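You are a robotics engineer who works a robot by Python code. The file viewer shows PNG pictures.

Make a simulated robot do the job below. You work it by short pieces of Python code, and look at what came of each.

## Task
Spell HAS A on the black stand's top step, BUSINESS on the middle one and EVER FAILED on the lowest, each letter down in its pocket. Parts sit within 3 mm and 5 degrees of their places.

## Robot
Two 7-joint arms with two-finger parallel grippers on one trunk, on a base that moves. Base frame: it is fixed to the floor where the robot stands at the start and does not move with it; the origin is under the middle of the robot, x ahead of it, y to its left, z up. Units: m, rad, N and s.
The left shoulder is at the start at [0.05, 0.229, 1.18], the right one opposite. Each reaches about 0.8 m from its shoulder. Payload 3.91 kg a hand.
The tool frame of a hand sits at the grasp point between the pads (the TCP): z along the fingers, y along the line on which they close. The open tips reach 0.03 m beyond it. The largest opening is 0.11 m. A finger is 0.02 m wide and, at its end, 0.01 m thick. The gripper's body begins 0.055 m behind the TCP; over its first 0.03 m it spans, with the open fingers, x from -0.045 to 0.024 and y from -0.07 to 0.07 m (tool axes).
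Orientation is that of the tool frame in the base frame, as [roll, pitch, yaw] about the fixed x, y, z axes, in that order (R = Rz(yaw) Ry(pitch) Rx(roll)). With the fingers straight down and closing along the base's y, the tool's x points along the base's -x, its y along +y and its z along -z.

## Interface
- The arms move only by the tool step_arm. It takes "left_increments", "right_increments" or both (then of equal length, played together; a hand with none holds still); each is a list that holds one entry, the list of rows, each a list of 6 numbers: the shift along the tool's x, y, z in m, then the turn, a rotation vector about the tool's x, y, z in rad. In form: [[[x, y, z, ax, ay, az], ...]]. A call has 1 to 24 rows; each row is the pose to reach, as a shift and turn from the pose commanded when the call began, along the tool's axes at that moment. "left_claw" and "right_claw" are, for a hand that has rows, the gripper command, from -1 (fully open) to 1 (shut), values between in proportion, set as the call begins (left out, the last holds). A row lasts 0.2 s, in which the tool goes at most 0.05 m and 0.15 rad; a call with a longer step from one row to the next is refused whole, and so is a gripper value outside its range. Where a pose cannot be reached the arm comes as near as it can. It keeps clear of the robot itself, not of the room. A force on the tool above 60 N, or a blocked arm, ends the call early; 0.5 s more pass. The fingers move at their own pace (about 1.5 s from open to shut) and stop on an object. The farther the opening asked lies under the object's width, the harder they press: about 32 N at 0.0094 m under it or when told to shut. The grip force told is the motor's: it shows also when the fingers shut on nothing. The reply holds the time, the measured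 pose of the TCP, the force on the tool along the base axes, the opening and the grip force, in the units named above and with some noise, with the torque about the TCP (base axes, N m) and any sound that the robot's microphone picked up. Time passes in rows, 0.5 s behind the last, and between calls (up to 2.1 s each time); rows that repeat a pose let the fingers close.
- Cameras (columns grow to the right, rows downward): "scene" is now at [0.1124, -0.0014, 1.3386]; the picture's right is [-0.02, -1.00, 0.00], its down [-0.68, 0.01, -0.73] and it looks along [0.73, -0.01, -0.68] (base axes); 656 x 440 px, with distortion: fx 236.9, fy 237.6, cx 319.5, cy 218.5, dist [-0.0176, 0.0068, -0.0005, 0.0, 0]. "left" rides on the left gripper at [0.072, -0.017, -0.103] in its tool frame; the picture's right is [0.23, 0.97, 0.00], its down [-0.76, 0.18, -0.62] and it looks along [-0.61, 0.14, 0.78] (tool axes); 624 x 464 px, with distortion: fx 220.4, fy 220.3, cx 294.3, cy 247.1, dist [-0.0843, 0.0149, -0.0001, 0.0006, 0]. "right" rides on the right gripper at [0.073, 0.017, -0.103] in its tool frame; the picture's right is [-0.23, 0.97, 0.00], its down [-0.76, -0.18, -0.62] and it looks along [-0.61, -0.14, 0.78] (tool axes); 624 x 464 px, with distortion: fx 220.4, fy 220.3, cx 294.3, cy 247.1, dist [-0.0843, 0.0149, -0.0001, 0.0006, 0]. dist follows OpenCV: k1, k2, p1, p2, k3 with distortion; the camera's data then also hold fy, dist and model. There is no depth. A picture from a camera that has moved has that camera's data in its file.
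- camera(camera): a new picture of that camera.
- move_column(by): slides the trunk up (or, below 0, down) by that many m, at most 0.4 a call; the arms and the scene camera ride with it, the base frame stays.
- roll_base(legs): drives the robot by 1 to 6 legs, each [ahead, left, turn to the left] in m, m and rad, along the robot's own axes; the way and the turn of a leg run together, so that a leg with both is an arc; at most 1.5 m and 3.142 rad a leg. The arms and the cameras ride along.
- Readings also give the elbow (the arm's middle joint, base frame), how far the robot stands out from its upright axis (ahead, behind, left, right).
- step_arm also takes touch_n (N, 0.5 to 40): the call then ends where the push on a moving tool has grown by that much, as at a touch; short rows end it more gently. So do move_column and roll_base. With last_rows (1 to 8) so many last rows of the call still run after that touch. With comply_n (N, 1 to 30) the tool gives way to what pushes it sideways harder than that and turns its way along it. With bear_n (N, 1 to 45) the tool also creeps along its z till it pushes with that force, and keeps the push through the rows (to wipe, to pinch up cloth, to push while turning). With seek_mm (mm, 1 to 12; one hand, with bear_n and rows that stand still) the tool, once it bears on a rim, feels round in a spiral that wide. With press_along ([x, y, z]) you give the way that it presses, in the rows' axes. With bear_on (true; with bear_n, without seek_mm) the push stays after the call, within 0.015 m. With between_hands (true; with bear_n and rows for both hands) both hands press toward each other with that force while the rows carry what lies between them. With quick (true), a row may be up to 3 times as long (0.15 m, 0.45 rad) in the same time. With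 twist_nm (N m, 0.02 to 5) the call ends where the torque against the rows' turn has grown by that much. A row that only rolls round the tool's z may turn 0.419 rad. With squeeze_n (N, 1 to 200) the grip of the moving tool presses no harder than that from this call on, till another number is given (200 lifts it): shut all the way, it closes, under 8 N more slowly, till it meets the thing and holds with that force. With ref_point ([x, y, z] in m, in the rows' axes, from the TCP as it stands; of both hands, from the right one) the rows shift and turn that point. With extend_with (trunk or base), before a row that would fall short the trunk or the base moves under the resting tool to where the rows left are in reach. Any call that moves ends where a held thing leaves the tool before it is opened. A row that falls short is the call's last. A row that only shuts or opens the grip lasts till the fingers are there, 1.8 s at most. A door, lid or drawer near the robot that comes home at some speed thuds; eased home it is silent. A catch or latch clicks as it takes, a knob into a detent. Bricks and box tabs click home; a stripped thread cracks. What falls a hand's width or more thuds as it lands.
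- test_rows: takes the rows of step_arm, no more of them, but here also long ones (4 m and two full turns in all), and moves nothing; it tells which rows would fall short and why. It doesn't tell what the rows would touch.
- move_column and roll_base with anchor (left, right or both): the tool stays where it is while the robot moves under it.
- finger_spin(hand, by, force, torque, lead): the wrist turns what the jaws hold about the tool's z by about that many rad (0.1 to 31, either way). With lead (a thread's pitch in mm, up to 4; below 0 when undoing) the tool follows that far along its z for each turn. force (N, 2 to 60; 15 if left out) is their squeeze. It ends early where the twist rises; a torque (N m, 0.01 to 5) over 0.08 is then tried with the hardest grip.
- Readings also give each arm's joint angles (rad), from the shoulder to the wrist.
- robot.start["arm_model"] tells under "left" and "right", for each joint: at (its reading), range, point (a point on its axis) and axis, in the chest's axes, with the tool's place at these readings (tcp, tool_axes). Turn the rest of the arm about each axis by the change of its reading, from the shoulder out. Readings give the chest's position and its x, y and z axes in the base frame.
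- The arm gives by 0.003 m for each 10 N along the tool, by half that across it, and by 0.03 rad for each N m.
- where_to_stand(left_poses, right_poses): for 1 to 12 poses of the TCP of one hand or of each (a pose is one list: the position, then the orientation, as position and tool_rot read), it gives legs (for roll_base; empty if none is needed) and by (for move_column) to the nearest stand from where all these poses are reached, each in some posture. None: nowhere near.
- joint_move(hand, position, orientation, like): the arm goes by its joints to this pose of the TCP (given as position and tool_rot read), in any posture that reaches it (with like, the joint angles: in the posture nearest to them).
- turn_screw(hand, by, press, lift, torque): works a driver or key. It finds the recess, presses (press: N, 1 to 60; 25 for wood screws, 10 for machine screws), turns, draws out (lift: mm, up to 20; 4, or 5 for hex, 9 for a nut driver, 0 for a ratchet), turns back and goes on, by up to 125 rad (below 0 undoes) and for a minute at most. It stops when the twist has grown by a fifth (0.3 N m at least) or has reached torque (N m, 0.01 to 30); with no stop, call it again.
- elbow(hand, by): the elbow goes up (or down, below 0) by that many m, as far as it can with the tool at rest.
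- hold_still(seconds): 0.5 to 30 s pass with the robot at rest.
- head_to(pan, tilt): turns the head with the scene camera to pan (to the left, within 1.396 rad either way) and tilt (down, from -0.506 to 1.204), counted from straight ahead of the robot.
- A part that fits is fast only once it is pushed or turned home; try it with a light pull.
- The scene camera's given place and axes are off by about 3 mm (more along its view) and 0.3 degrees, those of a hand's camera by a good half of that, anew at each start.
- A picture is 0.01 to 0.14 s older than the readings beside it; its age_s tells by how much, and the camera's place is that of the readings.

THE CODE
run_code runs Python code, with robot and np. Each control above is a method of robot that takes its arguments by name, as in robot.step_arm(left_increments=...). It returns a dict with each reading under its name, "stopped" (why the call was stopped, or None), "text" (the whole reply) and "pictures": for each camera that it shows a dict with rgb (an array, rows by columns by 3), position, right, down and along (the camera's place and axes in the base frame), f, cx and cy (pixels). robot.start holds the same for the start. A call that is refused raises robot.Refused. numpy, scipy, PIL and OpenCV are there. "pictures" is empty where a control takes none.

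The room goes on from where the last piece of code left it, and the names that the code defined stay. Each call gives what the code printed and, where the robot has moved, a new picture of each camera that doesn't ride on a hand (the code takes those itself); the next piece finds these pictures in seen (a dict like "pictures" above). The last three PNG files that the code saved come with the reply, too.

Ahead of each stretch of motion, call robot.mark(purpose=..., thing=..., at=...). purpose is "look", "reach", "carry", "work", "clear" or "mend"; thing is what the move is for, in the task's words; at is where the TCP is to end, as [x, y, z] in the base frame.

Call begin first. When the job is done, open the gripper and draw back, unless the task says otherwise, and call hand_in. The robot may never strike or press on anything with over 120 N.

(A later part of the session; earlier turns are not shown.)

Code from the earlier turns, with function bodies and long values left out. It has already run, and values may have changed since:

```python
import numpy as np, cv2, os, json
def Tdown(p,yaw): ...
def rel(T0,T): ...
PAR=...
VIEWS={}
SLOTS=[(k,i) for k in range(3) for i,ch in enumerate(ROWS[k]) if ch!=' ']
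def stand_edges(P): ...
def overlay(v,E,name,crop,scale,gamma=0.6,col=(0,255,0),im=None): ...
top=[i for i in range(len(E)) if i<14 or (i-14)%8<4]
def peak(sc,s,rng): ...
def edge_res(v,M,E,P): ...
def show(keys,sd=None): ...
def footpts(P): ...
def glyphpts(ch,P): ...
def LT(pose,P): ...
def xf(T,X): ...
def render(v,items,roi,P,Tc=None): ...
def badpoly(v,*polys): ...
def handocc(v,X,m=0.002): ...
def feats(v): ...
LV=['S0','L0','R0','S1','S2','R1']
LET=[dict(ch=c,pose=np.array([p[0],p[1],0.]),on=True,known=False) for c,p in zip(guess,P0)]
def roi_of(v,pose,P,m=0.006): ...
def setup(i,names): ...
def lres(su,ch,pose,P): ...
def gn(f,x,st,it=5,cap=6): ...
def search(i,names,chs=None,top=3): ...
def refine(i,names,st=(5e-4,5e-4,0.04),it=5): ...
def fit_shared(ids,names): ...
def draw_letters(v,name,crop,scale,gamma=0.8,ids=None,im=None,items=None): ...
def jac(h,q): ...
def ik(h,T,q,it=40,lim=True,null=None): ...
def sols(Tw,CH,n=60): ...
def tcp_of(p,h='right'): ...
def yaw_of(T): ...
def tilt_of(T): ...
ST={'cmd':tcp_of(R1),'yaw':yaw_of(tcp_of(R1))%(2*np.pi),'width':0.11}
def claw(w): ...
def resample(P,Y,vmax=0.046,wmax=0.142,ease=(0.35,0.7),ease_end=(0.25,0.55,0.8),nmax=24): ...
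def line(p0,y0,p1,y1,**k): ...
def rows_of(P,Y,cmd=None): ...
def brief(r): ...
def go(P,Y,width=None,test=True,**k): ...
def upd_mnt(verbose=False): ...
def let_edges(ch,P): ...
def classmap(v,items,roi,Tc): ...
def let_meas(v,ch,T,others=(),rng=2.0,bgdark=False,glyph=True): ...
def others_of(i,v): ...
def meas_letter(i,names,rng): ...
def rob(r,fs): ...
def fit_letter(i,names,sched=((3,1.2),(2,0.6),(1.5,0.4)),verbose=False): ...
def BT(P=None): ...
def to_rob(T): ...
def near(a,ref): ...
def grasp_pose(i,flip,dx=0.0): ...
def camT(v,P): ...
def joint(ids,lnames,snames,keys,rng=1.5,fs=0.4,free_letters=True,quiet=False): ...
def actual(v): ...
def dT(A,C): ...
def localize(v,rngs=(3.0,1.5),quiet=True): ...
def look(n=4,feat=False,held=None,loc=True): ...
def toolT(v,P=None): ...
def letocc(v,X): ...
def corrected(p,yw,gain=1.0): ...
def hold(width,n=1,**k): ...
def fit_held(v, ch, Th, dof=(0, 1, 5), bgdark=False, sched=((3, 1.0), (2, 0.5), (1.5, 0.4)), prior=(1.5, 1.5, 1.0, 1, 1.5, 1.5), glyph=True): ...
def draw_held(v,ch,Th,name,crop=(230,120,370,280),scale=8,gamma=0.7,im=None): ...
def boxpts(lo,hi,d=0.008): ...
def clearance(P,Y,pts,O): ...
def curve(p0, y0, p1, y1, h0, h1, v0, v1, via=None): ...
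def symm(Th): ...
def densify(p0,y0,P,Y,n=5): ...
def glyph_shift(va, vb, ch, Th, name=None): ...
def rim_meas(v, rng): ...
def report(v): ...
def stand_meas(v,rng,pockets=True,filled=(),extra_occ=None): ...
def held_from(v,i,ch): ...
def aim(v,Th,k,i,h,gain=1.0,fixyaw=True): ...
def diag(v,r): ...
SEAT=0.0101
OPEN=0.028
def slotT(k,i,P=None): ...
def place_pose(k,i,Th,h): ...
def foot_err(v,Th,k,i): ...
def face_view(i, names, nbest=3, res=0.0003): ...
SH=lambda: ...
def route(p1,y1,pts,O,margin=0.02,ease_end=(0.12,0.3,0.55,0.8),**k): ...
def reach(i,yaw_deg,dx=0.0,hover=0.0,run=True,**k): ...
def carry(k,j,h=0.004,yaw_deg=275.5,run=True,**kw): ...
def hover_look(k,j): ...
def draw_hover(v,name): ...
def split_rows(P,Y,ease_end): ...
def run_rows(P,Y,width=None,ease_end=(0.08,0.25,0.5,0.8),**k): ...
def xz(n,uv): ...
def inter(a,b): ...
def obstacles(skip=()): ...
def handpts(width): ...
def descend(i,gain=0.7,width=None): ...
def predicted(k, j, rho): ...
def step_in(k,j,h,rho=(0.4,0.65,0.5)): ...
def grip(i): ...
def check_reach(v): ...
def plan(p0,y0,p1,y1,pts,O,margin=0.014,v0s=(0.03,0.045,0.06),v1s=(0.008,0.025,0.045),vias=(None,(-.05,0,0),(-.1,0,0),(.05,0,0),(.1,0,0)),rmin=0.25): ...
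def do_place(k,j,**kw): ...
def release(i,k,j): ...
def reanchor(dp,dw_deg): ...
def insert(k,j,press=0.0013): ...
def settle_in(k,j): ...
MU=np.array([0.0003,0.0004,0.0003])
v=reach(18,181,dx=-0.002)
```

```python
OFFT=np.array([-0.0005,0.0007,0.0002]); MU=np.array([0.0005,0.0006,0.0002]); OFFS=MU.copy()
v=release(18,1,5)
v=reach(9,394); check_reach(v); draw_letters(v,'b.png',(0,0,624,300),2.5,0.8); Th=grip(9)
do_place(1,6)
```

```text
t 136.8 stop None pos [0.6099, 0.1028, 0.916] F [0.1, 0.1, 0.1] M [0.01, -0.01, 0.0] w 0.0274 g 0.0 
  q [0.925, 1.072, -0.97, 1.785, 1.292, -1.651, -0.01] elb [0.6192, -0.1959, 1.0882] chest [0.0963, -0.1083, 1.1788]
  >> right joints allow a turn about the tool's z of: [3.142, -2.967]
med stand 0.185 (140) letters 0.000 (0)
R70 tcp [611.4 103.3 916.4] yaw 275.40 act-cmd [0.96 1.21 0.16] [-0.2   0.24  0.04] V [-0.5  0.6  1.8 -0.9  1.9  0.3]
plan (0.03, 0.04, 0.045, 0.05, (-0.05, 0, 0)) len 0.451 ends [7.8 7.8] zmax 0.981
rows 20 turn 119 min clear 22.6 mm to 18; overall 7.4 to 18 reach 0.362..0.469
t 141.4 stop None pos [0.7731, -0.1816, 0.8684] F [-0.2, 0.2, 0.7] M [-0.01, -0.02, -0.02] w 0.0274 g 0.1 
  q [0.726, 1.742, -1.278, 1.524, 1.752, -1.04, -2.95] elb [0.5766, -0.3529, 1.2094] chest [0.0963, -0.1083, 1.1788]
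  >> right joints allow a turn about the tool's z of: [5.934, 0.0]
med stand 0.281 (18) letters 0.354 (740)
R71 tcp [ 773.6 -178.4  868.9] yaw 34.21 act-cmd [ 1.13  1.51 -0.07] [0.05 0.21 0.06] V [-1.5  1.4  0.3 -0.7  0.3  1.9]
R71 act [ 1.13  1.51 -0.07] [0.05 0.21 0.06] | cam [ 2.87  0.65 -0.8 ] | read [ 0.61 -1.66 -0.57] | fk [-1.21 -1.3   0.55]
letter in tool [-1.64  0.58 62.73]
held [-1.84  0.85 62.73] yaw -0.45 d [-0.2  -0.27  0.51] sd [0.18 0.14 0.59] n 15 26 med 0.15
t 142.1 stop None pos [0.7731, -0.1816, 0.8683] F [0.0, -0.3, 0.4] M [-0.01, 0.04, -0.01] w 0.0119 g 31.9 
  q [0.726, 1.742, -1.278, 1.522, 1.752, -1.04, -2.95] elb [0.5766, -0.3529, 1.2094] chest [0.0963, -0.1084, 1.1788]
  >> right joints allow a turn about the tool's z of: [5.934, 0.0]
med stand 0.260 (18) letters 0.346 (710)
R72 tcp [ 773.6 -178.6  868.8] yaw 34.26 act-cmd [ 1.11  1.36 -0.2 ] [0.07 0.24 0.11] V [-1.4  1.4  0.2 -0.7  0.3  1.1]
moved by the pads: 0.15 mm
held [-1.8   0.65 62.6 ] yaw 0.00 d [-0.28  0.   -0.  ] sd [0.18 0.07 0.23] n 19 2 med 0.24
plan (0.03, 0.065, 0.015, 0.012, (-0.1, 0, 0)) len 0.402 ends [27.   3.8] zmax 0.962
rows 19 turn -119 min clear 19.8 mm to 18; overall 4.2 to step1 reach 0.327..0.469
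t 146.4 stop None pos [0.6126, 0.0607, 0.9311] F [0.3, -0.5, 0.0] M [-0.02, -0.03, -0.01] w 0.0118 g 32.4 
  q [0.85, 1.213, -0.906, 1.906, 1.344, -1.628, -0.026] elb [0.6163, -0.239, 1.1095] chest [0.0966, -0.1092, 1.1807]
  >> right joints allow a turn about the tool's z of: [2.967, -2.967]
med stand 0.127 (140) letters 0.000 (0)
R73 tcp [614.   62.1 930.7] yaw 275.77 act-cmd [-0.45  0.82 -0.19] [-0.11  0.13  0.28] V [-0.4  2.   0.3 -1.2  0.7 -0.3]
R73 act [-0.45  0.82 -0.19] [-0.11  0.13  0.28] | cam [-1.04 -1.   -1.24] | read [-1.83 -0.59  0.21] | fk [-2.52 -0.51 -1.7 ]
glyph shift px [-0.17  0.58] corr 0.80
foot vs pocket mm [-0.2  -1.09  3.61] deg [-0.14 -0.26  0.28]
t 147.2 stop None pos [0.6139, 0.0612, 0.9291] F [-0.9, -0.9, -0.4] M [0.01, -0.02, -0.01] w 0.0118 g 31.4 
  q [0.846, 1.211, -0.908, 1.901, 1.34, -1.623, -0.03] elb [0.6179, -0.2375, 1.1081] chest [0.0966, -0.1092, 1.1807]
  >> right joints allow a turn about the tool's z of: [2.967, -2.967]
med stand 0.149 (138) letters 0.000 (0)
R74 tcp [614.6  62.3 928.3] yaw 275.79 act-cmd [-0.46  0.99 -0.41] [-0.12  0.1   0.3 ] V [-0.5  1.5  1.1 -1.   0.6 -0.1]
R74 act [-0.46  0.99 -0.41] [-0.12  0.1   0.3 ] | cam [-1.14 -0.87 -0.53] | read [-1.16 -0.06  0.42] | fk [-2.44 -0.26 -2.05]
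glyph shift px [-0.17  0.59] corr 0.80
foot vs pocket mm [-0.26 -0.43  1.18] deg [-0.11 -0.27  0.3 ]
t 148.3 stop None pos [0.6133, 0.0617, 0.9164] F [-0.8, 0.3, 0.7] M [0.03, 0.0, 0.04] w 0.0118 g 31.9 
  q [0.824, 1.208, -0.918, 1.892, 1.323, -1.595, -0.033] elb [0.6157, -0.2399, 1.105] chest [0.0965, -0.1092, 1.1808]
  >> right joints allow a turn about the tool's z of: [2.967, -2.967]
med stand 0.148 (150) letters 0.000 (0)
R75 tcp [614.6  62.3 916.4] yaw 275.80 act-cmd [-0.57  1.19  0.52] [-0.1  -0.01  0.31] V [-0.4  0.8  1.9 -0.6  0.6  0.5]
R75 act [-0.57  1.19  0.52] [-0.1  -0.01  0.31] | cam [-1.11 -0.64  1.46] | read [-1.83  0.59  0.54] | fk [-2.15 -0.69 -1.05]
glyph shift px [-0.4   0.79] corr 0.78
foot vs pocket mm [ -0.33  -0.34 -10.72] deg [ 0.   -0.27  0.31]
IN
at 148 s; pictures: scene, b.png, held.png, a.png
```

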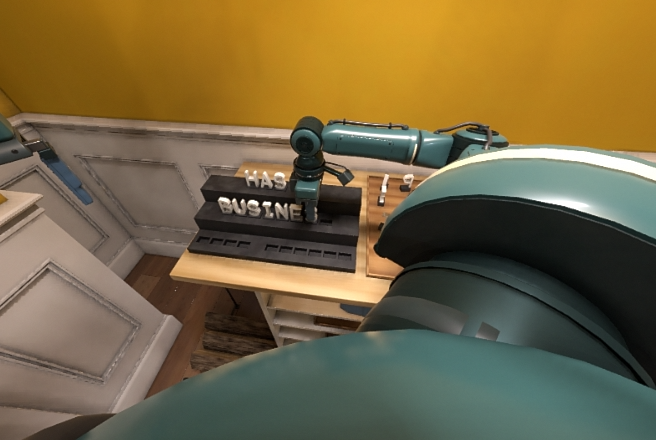

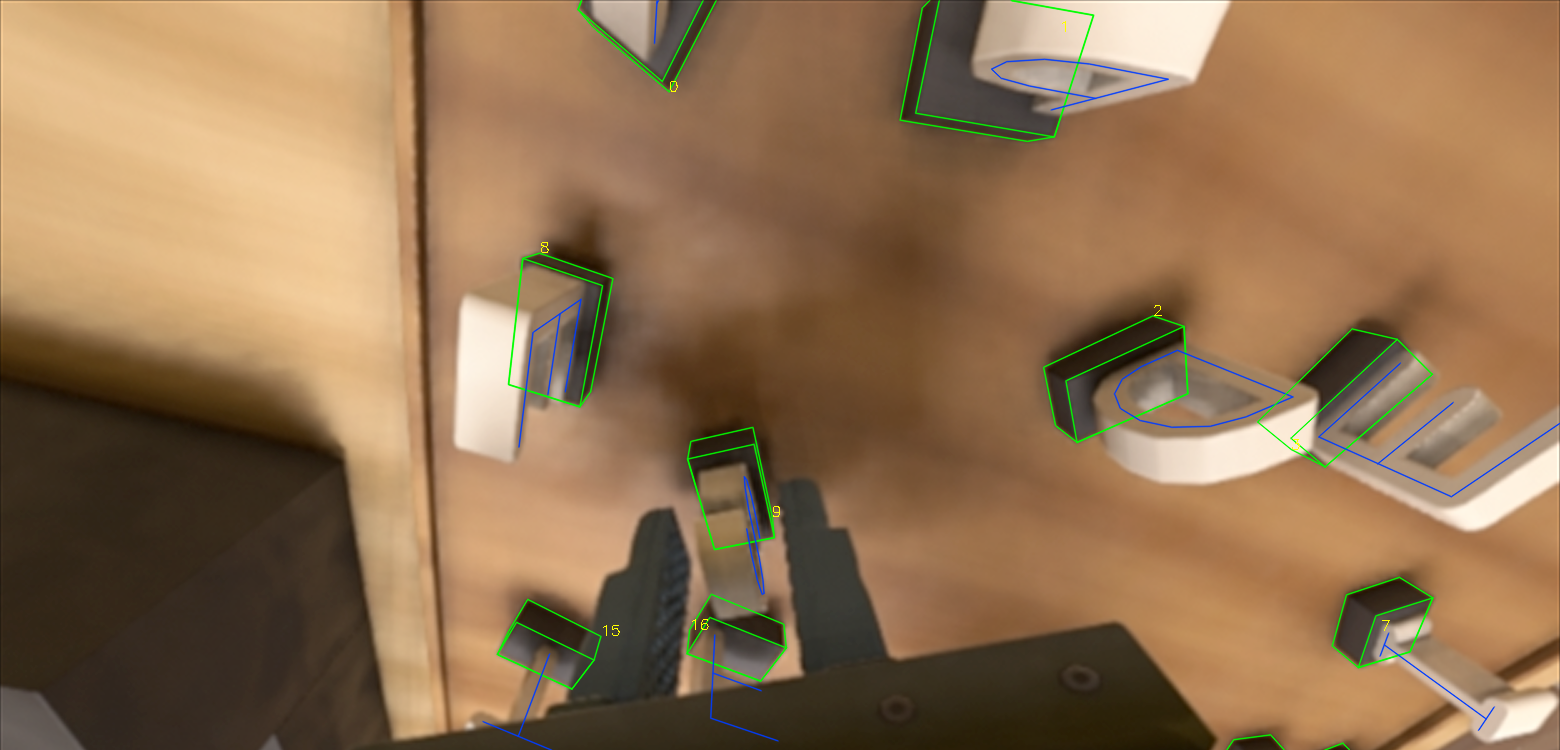

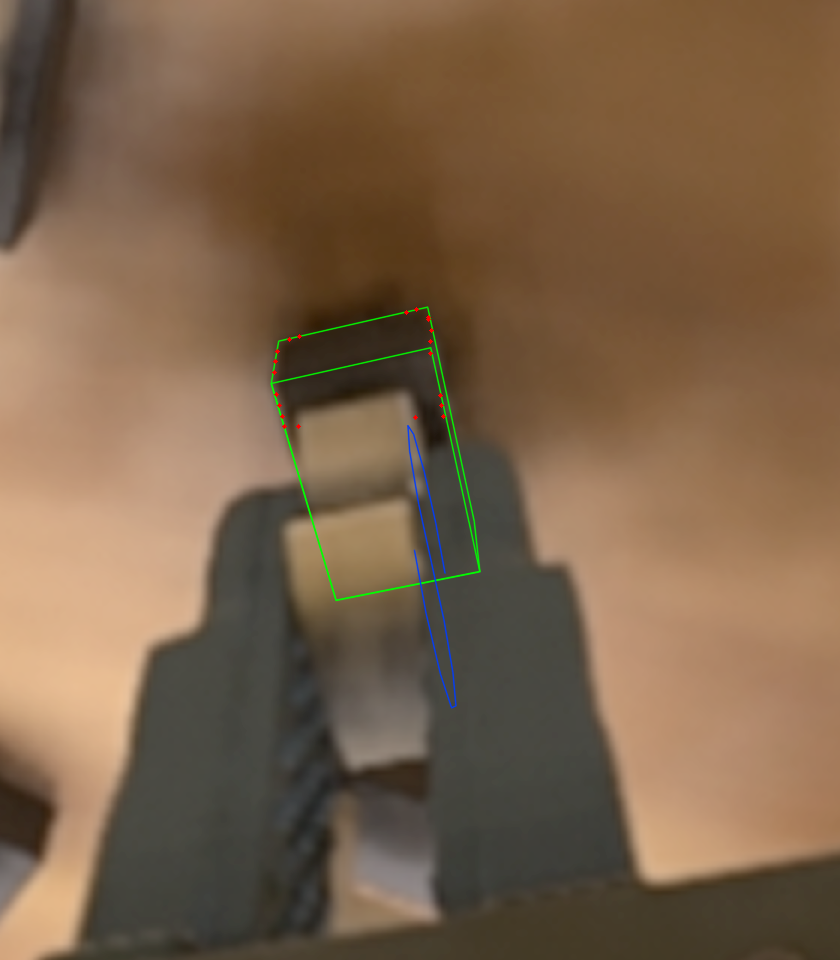

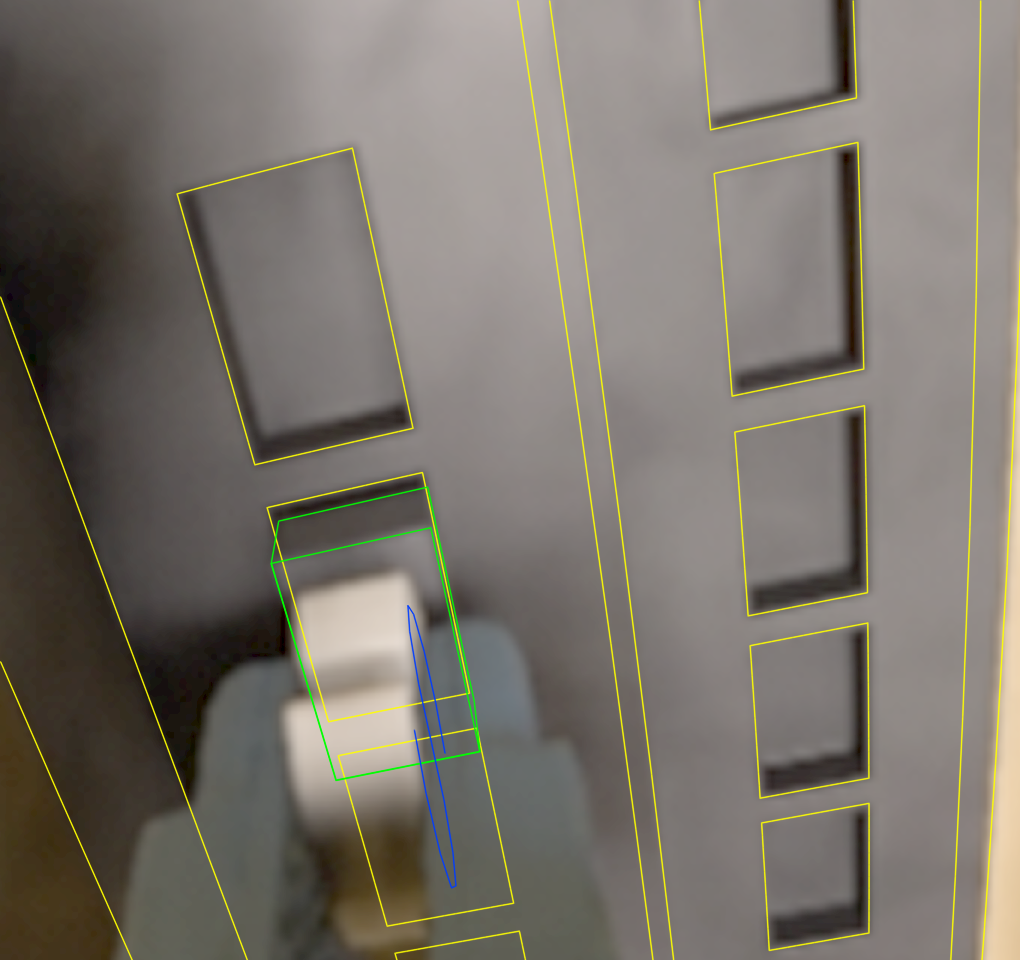

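```python
v=release(9,1,6)
rest=[i for i,l in enumerate(LET) if l['on']]
for i in rest: fit_letter(i,LV,((2,0.6),(1.5,0.4)))
LVs=[n for n in LV if n in VIEWS and n!='R21']
sd=joint(range(24),LVs,['S0','L0','S1','S2','R1','R2','R3','R39','R41'],['ztray'],quiet=False); show(['ztray'],sd)
for i in rest: fit_letter(i,LV,((1.5,0.4),),True)
v=reach(13,30); check_reach(v); draw_letters(v,'b.png',(0,0,624,300),2.5,0.8); Th=grip(13)
```

```text
t 149.1 stop None pos [0.6151, 0.0595, 0.9166] F [0.3, -0.2, 0.0] M [-0.02, 0.01, 0.01] w 0.0278 g 0.0 
  q [0.822, 1.211, -0.916, 1.894, 1.323, -1.592, -0.028] elb [0.613, -0.239, 1.1069] chest [0.0966, -0.1091, 1.1807]
  >> right joints allow a turn about the tool's z of: [2.967, -2.967]
med stand 0.178 (154) letters 0.000 (0)
R76 tcp [614.8  61.5 915.9] yaw 275.39 act-cmd [-0.31  0.38 -0.25] [-0.1   0.06 -0.1 ] V [ 0.3  1.2  1.1 -0.7  2.1 -0.5]
med stand 0.080 (2566) letters 0.172 (13785)
ztray [806.17] +-[0.09]
0 A [ 877.4 -126.9] 344.9 d [ 0. -0. -0.] n 395 med 0.16 sd [0.06 0.06 0.37]
1 P [ 888.  -197.2] 105.8 d [ 0.  0. -0.] n 418 med 0.13 sd [0.04 0.05 0.24]
2 D [ 846.8 -271.4] 139.8 d [ 0. -0. -0.] n 540 med 0.19 sd [0.05 0.05 0.28]
3 E [ 871.6 -342.2] 355.3 d [ 0.  0. -0.] n 692 med 0.18 sd [0.07 0.03 0.17]
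7 I [ 819.3 -452.8] 48.1 d [-0.  0. -0.] n 746 med 0.19 sd [0.03 0.03 0.19]
8 E [ 800.2 -120.6] 182.7 d [-0. -0.  0.] n 487 med 0.19 sd [0.08 0.05 0.3 ]
13 S [ 728.2 -489.1] 29.8 d [ 0. -0. -0.] n 506 med 0.22 sd [0.06 0.06 0.32]
14 V [ 740.3 -548.6] 60.8 d [-0.  0. -0.] n 388 med 0.2 sd [0.07 0.04 0.3 ]
15 T [ 685.3 -137.5] 74.8 d [-0.  0. -0.] n 718 med 0.18 sd [0.04 0.05 0.2 ]
16 F [ 715.2 -205. ] 263.6 d [ 0. -0. -0.] n 787 med 0.14 sd [0.03 0.05 0.18]
20 L [ 658.9 -408.3] 215.3 d [0. 0. 0.] n 790 med 0.19 sd [0.03 0.03 0.18]
22 R [ 598.2 -475.7] 49.2 d [-0.  0.  0.] n 539 med 0.2 sd [0.05 0.06 0.23]
23 E [ 557.4 -206. ] 144.4 d [ 0. -0. -0.] n 431 med 0.12 sd [0.06 0.05 0.29]
plan (0.03, 0.04, 0.045, 0.012, None) len 0.658 ends [7.2 7.8] zmax 0.976
rows 35 turn -246 min clear 19.4 mm to 9; overall 6.5 to 9 reach 0.340..0.524
split [24, 13] [ 0.6981 -0.3431  0.9418] 93.49484565101908
Traceback (most recent call last):
  File "code61", line 8, in <module>
    v=reach(13,30); check_reach(v); draw_letters(v,'b.png',(0,0,624,300),2.5,0.8); Th=grip(13)
  File "code37", line 23, in reach
    r=run_rows(P,Y,width=OPEN); v=look(); LV.append(v['name']); diag(v,r)
  File "code41", line 15, in run_rows
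    if 'every row is in reach' not in t: raise RuntimeError(t)
                                         ^^^^^^^^^^^^^^^^^^^^^
RuntimeError: right hand would fall short: row 17, 18, 19, 20, 21, 22, 23, 24 (row 17: joint 7 at its end (1 is at the shoulder); short by 0.008 m and 1.134 rad; another posture of the arm reaches the last pose; with extend_with the robot looks for a place from which the rows are in reach)
at 149 s; pictures: scene
```

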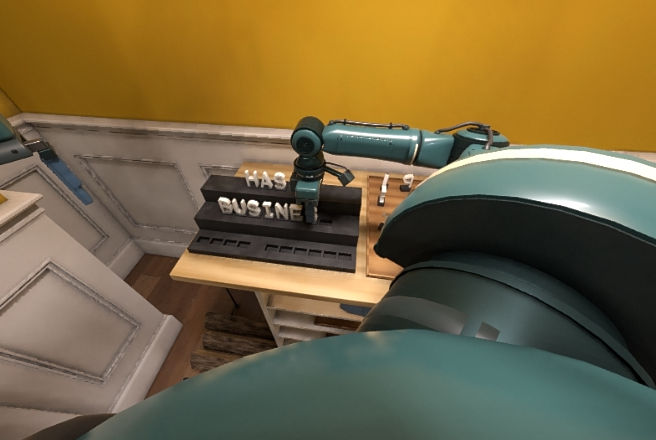

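```python
def rows_of(P,Y,cmd=None):
    cmd=ST['cmd'] if cmd is None else cmd; rows=[]; prev=np.zeros(3)
    for p,y in zip(P,Y):
        r=np.array(rel(cmd,Tdown(p,y))); a=np.linalg.norm(r[3:])
        if a>1:
            alt=r[3:]*(a-2*np.pi)/a
            if np.linalg.norm(alt-prev)<np.linalg.norm(r[3:]-prev): r[3:]=alt
        prev=r[3:]; rows.append([float(x) for x in r])
    return rows
P,Y=reach(13,30,run=False) if False else route(grasp_pose(13,0)[0]-OFFT,near(grasp_pose(13,0)[1],np.radians(30)),handpts(OPEN),obstacles(),v0s=(0.03,0.04),v1s=(0.045,0.06))
idx=np.unique(np.linspace(0,len(P)-1,24).round().astype(int)); rows=rows_of(P[idx],Y[idx]); print(np.array(rows)[:,3:].round(2)[::3])
print(robot.test_rows(right_increments=[rows])['text'])
```

```text
plan (0.03, 0.04, 0.045, 0.012, None) len 0.658 ends [7.2 7.8] zmax 0.976
rows 35 turn -246 min clear 19.4 mm to 9; overall 6.5 to 9 reach 0.340..0.524
[[ 0.   -0.    0.  ]
 [ 0.   -0.    0.5 ]
 [ 0.   -0.    1.21]
 [ 0.   -0.    1.77]
 [ 0.   -0.    2.48]
 [ 0.   -0.    3.05]
 [-0.   -0.    3.76]
 [-0.   -0.    4.29]]
every row is in reach
at 149 s; pictures: scene
```

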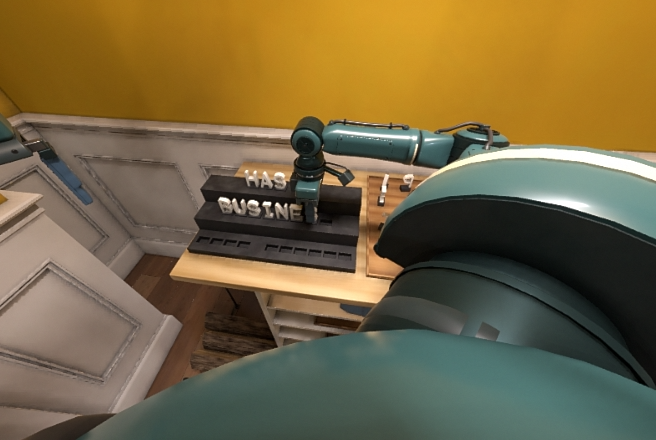

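```python
def split_rows(P,Y,ease_end):
    if len(P)<=24: return [(P,Y)]
    Pd,Yd=ST['dense']; n=len(Pd)-30
    while True:
        a=resample(Pd[:n+1],Yd[:n+1],ease=(0.45,0.85),ease_end=(0.35,0.75),wmax=0.147)
        if len(a[0])<=24 and abs(Yd[n]-Yd[0])<np.radians(178): break
        n-=1
    return [a,resample(Pd[n:],Yd[n:],ease=(0.4,0.8),ease_end=ease_end,wmax=0.147)]
v=reach(13,30); check_reach(v); draw_letters(v,'b.png',(0,0,624,300),2.5,0.8); Th=grip(13)
do_place(1,7)
```

```text
plan (0.03, 0.04, 0.045, 0.012, None) len 0.658 ends [7.2 7.8] zmax 0.976
rows 35 turn -246 min clear 19.4 mm to 9; overall 6.5 to 9 reach 0.340..0.524
split [24, 13] [ 0.6952 -0.3294  0.9433] 99.37904386063813
t 154.4 stop None pos [0.695, -0.3293, 0.9456] F [0.2, 0.0, 0.2] M [-0.02, 0.02, -0.02] w 0.0278 g 0.1 
  q [0.789, 2.267, -1.536, 1.817, 1.974, -0.918, 1.868] elb [0.4691, -0.4202, 1.312] chest [0.0966, -0.1091, 1.1805]
  >> right joints allow a turn about the tool's z of: [1.745, -4.887]
med stand 0.000 (0) letters 0.147 (364)
R77 tcp [ 695.  -327.3  943.9] yaw 99.36 act-cmd [-0.21  2.13  0.61] [-0.2   0.28 -0.02] V [ 0.3 -0.2 -0.6  1.  -1.3  1.1]
t 157.4 stop None pos [0.7278, -0.4888, 0.8682] F [0.2, 0.1, -0.2] M [0.0, 0.01, 0.0] w 0.0278 g 0.0 
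  q [0.965, 2.072, -2.035, 1.211, 2.382, -0.843, 2.4] elb [0.5051, -0.423, 1.2462] chest [0.0959, -0.1105, 1.1806]
  >> right joints allow a turn about the tool's z of: [0.873, -5.585]
med stand 0.000 (0) letters 0.257 (326)
R78 tcp [ 728.9 -485.7  869.1] yaw 29.74 act-cmd [1.24 1.95 0.15] [-0.1   0.04 -0.03] V [ 0.  -0.7 -0.4  1.6  0.2  1.5]
R78 act [1.24 1.95 0.15] [-0.1   0.04 -0.03] | cam [0.29 1.76 0.43] | read [ 0.1  -1.13 -0.77] | fk [-0.67 -0.47  0.05]
letter in tool [-2.03  0.8  62.96]
held [-2.03  0.91 62.96] yaw -0.49 d [ 0.   -0.11  0.46] sd [0.11 0.13 0.57] n 23 27 med 0.11
t 158.2 stop None pos [0.7281, -0.4874, 0.8704] F [0.3, -0.5, 0.0] M [0.02, -0.01, -0.02] w 0.0118 g 31.8 
  q [0.963, 2.073, -2.033, 1.211, 2.381, -0.845, 2.402] elb [0.5051, -0.423, 1.2462] chest [0.0958, -0.1104, 1.1806]
  >> right joints allow a turn about the tool's z of: [0.873, -5.585]
med stand 0.000 (0) letters 0.291 (276)
R79 tcp [ 729.  -485.6  870. ] yaw 29.74 act-cmd [1.29 2.05 1.04] [-0.17  0.02 -0.02] V [-1.3 -0.2 -0.7  1.  -1.2  0.7]
moved by the pads: -0.13 mm
held [-2.13  0.65 63.84] yaw -0.00 d [-0.01 -0.    0.  ] sd [0.11 0.07 0.23] n 23 2 med 0.07
plan (0.03, 0.02, 0.015, 0.08, None) len 0.610 ends [23.3  3.8] zmax 0.997
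rows 35 turn 246 min clear 19.2 mm to 9; overall 4.2 to step1 reach 0.336..0.524
split [24, 12] [ 0.6466 -0.1099  0.9945] 207.12368778750022
t 163.4 stop None pos [0.6469, -0.11, 0.9952] F [0.5, -0.2, -0.8] M [-0.02, 0.0, -0.03] w 0.0118 g 31.8 
  q [0.796, 1.939, -0.965, 2.112, 1.724, -1.328, 0.803] elb [0.5419, -0.3817, 1.2544] chest [0.0959, -0.1104, 1.1811]
  >> right joints allow a turn about the tool's z of: [2.618, -3.665]
med stand 0.105 (290) letters 0.161 (399)
R80 tcp [ 646.6 -109.2  995.8] yaw 207.17 act-cmd [0.06 0.67 1.37] [-0.23 -0.05  0.05] V [ 0.8  0.3  0.8  0.1  0.1 -1. ]
t 166.2 stop None pos [0.6186, 0.0218, 0.9317] F [0.5, -0.6, 0.5] M [0.0, 0.02, -0.01] w 0.0118 g 32.0 
  q [0.785, 1.365, -0.887, 1.988, 1.403, -1.552, -0.052] elb [0.6096, -0.2789, 1.1309] chest [0.0959, -0.1104, 1.1804]
  >> right joints allow a turn about the tool's z of: [2.967, -2.967]
med stand 0.104 (111) letters 0.000 (0)
R81 tcp [618.5  22.9 932.1] yaw 275.34 act-cmd [0.28 0.72 0.01] [-0.14  0.01 -0.15] V [-0.9  0.1  1.3 -1.1 -0.3 -0. ]
R81 act [0.28 0.72 0.01] [-0.14  0.01 -0.15] | cam [-0.76 -0.17  0.91] | read [ 0.4  -0.36 -0.43] | fk [-1.21 -0.98  0.24]
glyph shift px [0.28 0.52] corr 0.82
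foot vs pocket mm [ 0.01 -0.22  3.8 ] deg [-0.02 -0.24 -0.15]
t 167.6 stop None pos [0.6173, 0.0201, 0.9181] F [-0.2, -1.1, 1.9] M [0.0, 0.01, 0.0] w 0.0118 g 31.8 
  q [0.759, 1.358, -0.902, 1.979, 1.379, -1.515, -0.052] elb [0.6075, -0.2762, 1.1295] chest [0.0957, -0.1105, 1.1804]
  >> right joints allow a turn about the tool's z of: [2.967, -2.967]
med stand 0.121 (124) letters 0.000 (0)
R82 tcp [618.1  22.5 917.6] yaw 275.32 act-cmd [-0.17  0.3   0.78] [-0.05 -0.01 -0.17] V [ 0.2  0.2  0.4 -1.2 -0.3  1.4]
R82 act [-0.17  0.3   0.78] [-0.05 -0.01 -0.17] | cam [-0.05 -0.29  0.88] | read [-0.95 -2.11  1.25] | fk [-1.57 -0.63  1.29]
glyph shift px [0.13 0.62] corr 0.82
foot vs pocket mm [  0.26  -0.62 -10.7 ] deg [ 0.   -0.16 -0.17]
IN
at 168 s; pictures: scene, b.png, held.png, a.png
```

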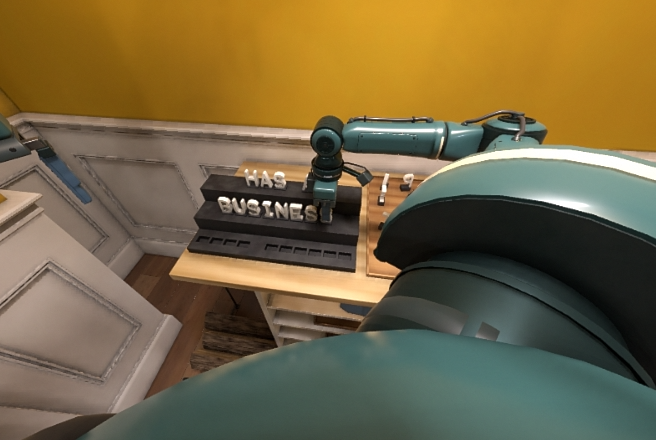

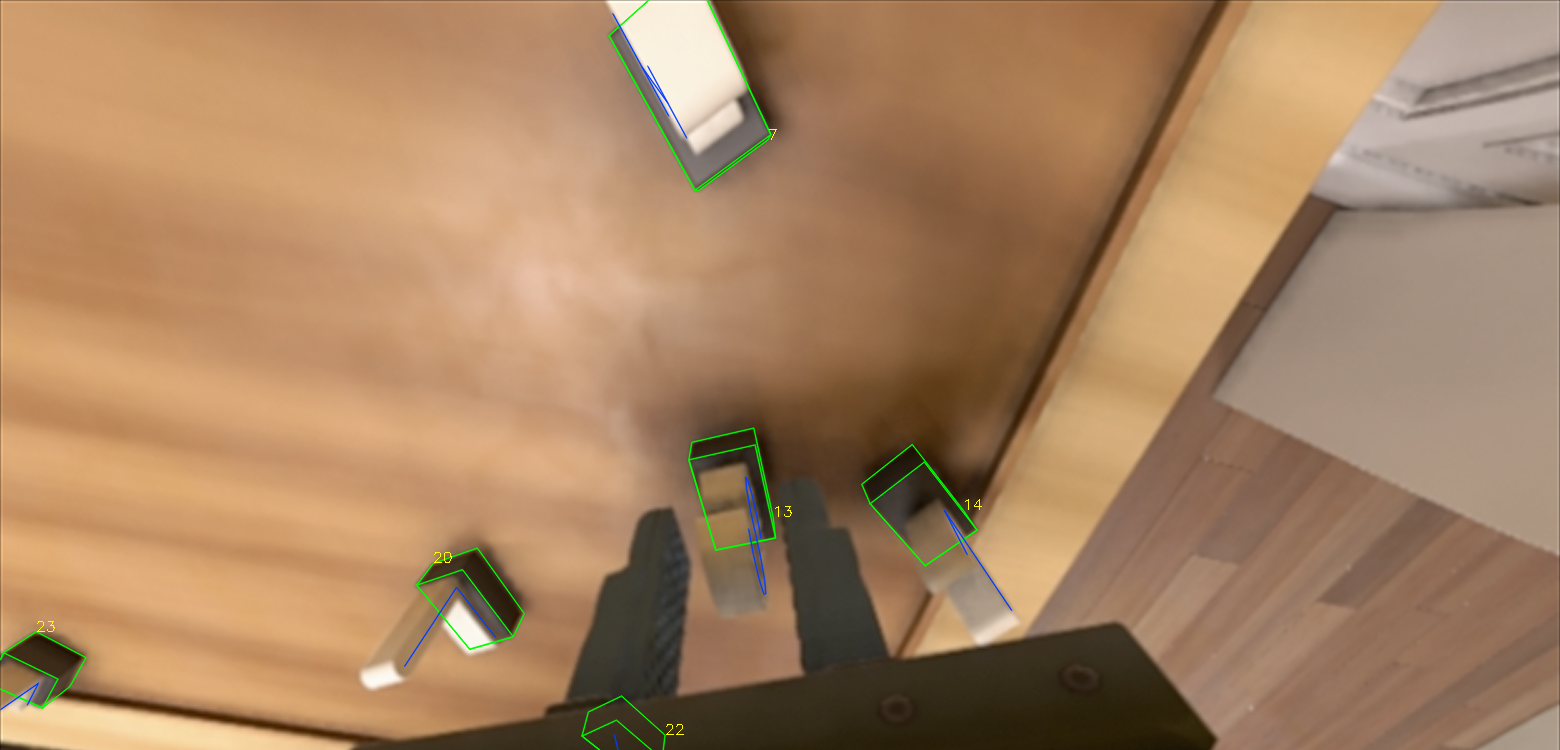

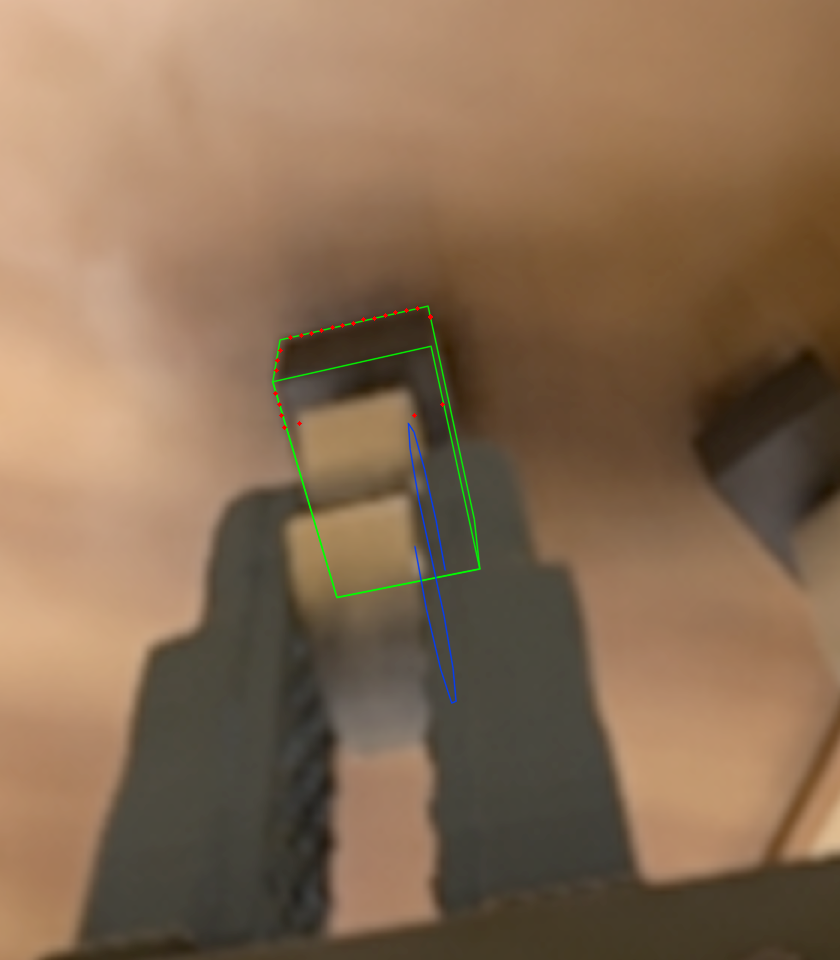

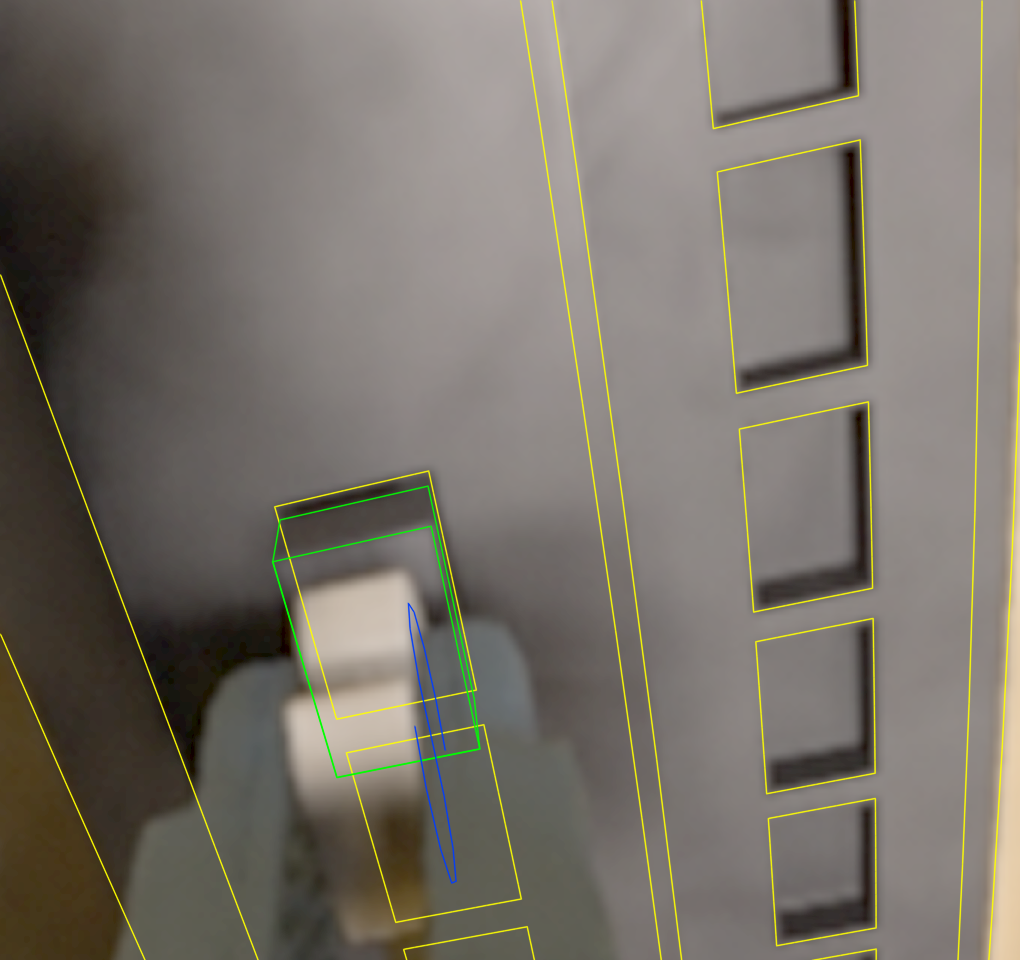

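```python
OFFT=np.array([0.0003,0.0012,0.0002]); MU=np.array([0.0003,0.0006,0.0002]); OFFS=MU.copy()
v=release(13,1,7)
v=reach(3,355,dx=-0.002); check_reach(v); Th=grip(3)
v=carry(0,0); draw_hover(v,'a.png'); im=overlay(v,stand_edges(PAR)[top],'b.png',(0,0,624,300),2.5,0.6,(255,255,0))
```

```text
t 168.4 stop None pos [0.6164, 0.0217, 0.9164] F [-0.1, 0.0, -0.4] M [0.03, -0.03, 0.02] w 0.0279 g 0.0 
  q [0.757, 1.36, -0.902, 1.981, 1.379, -1.515, -0.051] elb [0.6075, -0.2762, 1.1295] chest [0.0959, -0.1104, 1.1803]
  >> right joints allow a turn about the tool's z of: [2.967, -2.967]
med stand 0.146 (126) letters 0.000 (0)
R83 tcp [617.8  22.5 917. ] yaw 275.26 act-cmd [-0.48  0.31 -0.43] [-0.11 -0.04 -0.22] V [-1.7  0.6  0.6 -1.2 -0.8 -0.8]
plan (0.03, 0.04, 0.045, 0.012, None) len 0.539 ends [7.8 7.4] zmax 0.976
rows 15 turn 80 min clear 15.3 mm to 13; overall 5.9 to 13 reach 0.364..0.585
t 172.2 stop None pos [0.8672, -0.3406, 0.8707] F [0.1, 0.0, 0.1] M [0.0, -0.02, -0.01] w 0.0279 g 0.1 
  q [1.127, 1.616, -1.796, 0.738, 2.108, -1.162, -3.016] elb [0.5909, -0.3392, 1.1709] chest [0.0983, -0.1098, 1.1778]
  >> right joints allow a turn about the tool's z of: [5.934, 0.0]
med stand 0.000 (0) letters 0.252 (467)
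R84 tcp [ 868.8 -339.8  870.4] yaw 355.33 act-cmd [0.12 1.22 1.43] [-0.15  0.37  0.05] V [-1.1 -0.1 -0.8 -1.2 -0.4  1.1]
R84 act [0.12 1.22 1.43] [-0.15  0.37  0.05] | cam [-0.65  0.28  0.73] | read [-1.49  0.39  1.73] | fk [-2.31 -1.    2.77]
letter in tool [ 2.58  0.46 64.21]
held [ 2.51  0.42 64.21] yaw 0.35 d [-0.07  0.03 -0.31] sd [0.19 0.09 0.46] n 31 48 med 0.23
t 172.8 stop None pos [0.8672, -0.3407, 0.8707] F [0.3, 1.1, -0.1] M [-0.02, -0.01, 0.01] w 0.0117 g 31.4 
  q [1.126, 1.616, -1.794, 0.738, 2.108, -1.162, -3.016] elb [0.5909, -0.3392, 1.1709] chest [0.0983, -0.1099, 1.1778]
  >> right joints allow a turn about the tool's z of: [5.934, 0.0]
med stand 0.000 (0) letters 0.269 (463)
R85 tcp [ 868.8 -339.8  870.3] yaw 355.33 act-cmd [0.08 1.19 1.37] [-0.15  0.39  0.05] V [-1.2 -0.  -0.8 -1.3 -0.3  1.1]
moved by the pads: 0.23 mm
held [ 2.44  0.68 64.16] yaw 0.10 d [-0.19 -0.03 -0.1 ] sd [0.19 0.07 0.24] n 29 13 med 0.45
plan (0.03, 0.095, 0.015, 0.115, (-0.05, 0, 0)) len 0.923 ends [35.3  3.7] zmax 1.011
rows 24 turn -80 min clear 26.4 mm to step1; overall 4.1 to step0 reach 0.383..0.585
t 177.9 stop None pos [0.516, 0.3503, 0.8881] F [0.4, -0.2, 0.5] M [0.01, -0.01, 0.0] w 0.0117 g 31.9 
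  q [1.304, 0.215, -1.353, 0.808, 1.276, -1.506, -0.056] elb [0.5094, 0.0511, 1.1054] chest [0.0959, -0.1099, 1.18]
  >> right joints allow a turn about the tool's z of: [3.142, -2.967]
med stand 0.215 (104) letters 0.000 (0)
R86 tcp [515.9 351.3 886.6] yaw 275.78 act-cmd [-0.66  1.45 -0.77] [-0.09  0.19  0.2 ] V [ 0.1  1.1  1.4 -0.5  1.3 -1.4]
R86 act [-0.66  1.45 -0.77] [-0.09  0.19  0.2 ] | cam [-0.65 -0.28 -0.41] | read [-0.61  0.43  0.68] | fk [-1.78 -0.06 -0.57]
glyph shift px [-0.15  0.62] corr 0.84
foot vs pocket mm [-0.85 -1.09  3.03] deg [-0.2  -0.45  0.2 ]
at 178 s; pictures: scene, held.png, a.png, b.png
```

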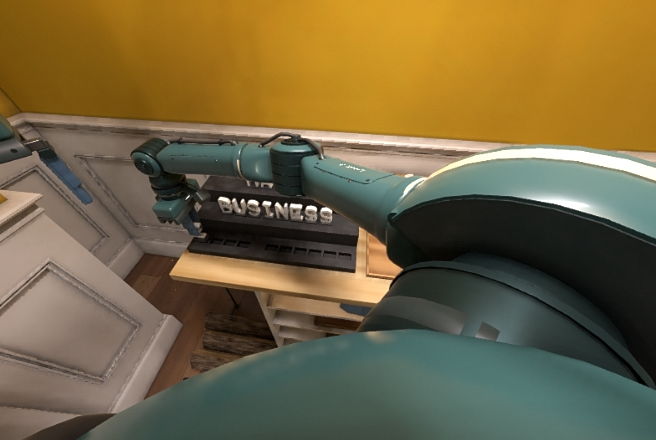

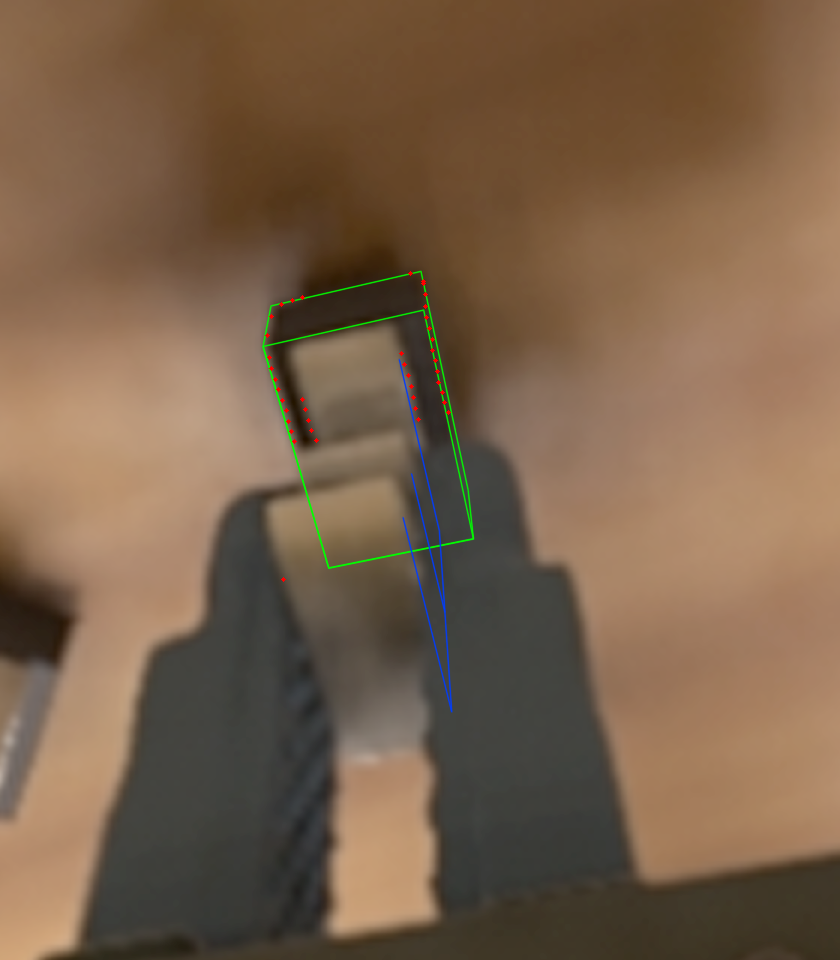

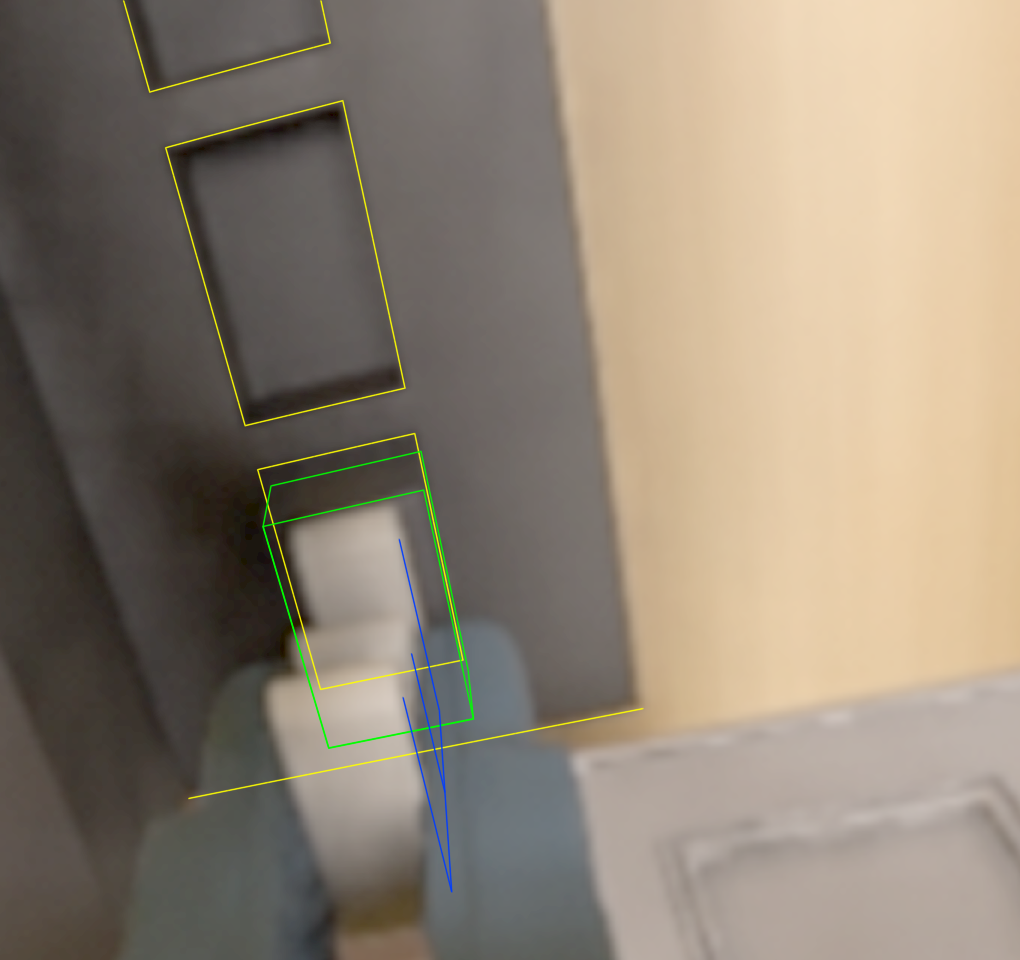

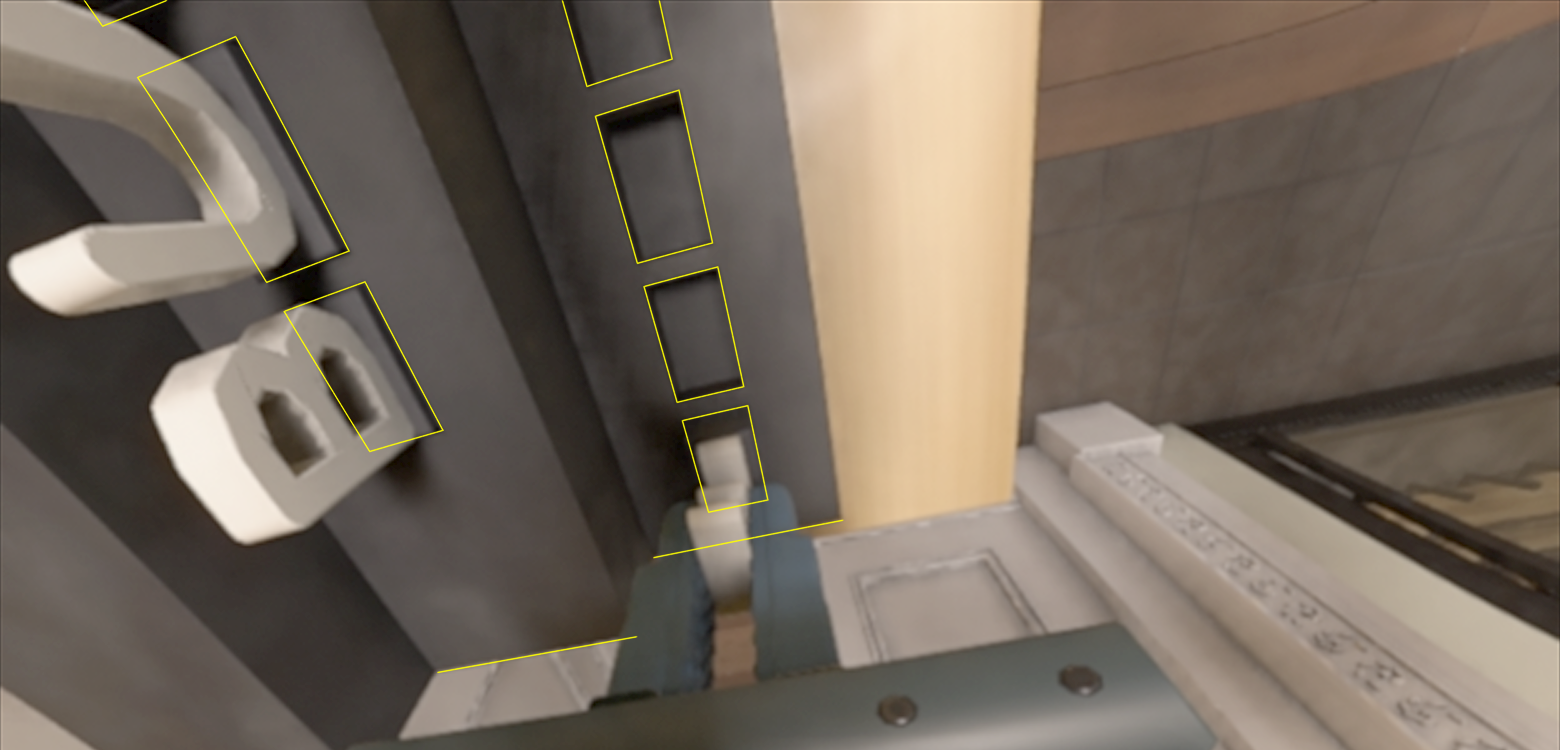

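```python
def report(v):
    E=stand_edges(PAR); M=stand_meas(v,1.5,True,v['filled'],letocc); r=edge_res(v,M,E,PAR); g={}
    for m,x in zip(M,r):
        a=int(m[0]); key='e%d'%a if a<14 else '%d.%d%s%.1f'%(*SLOTS[(a-14)//8],'BFLR'[(a-14)%8],m[2]); g.setdefault(key,[]).append(x)
    print({k:(len(x),round(float(np.median(x)),2)) for k,x in g.items()})
report(VIEWS['R86']); report(VIEWS['R81']); report(VIEWS['R68'])
```

```text
{'e0': (16, -0.25), 'e4': (16, 0.12), 'e1': (18, 0.55), 'e7': (5, -0.2), 'e8': (10, -0.04), 'e5': (5, -0.2), 'e11': (2, -0.07), 'e9': (5, 0.22), '0.1B0.5': (3, -0.11), '0.1L0.5': (3, -0.09), '0.2B0.5': (3, -0.23), '0.2R0.5': (3, 0.23), '0.3B0.5': (1, -0.35), '0.1F0.0': (4, 0.52), '0.1R0.0': (4, -0.1), '0.2F0.0': (4, 0.54)}
{'e0': (27, 0.04), 'e2': (6, -0.08), 'e6': (6, -0.01), 'e8': (2, -0.24), 'e5': (3, 0.6), 'e10': (6, -0.01), 'e9': (16, 0.09), '0.5F0.5': (1, -0.17), '0.6F0.5': (3, -0.08), '0.6L0.0': (3, -0.3), '0.6L1.0': (3, 0.21), '0.7F0.5': (3, 0.1), '0.7L0.0': (3, -0.14), '0.7L1.0': (3, 0.01), '0.8F0.5': (3, 0.04), '0.8L0.0': (3, -0.07), '0.8L1.0': (3, -0.23), '0.9F0.5': (3, 0.13), '0.9L0.5': (3, -0.08), '0.10F0.5': (3, 0.14), '0.10L0.5': (3, -0.14), '0.10B0.0': (4, 0.56)}
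{'e0': (31, -0.02), 'e5': (10, 0.34), 'e9': (13, 0.18), '0.3F0.5': (1, 0.07), '0.5F0.5': (3, 0.02), '0.5L0.0': (3, -0.12), '0.5L1.0': (3, 0.2), '0.6F0.5': (3, 0.09), '0.6L0.0': (3, -0.18), '0.6L1.0': (3, 0.1), '0.7F0.5': (3, 0.08), '0.7L0.5': (3, 0.08), '0.8F0.5': (3, 0.08), '0.8L0.5': (3, 0.02), '0.9F0.0': (3, 0.14), '0.9F1.0': (3, -0.35), '1.6B0.5': (3, -0.12), '1.6L0.0': (3, 0.16), '1.6L1.0': (3, -0.19), '1.7B0.5': (3, -0.25), '1.7L0.5': (3, 0.01), '1.7R0.5': (3, -0.16), '0.7B0.0': (4, 0.46), '0.7R0.0': (4, 0.54), '0.8B0.0': (1, 0.62), '0.9B0.0': (4, 0.96), '0.9L0.0': (1, 0.98), '1.6F0.0': (4, 0.93), '1.6R0.0': (4, 0.92), '1.7F0.0': (4, 1.11)}
at 178 s; pictures: none, as the robot has not moved
```

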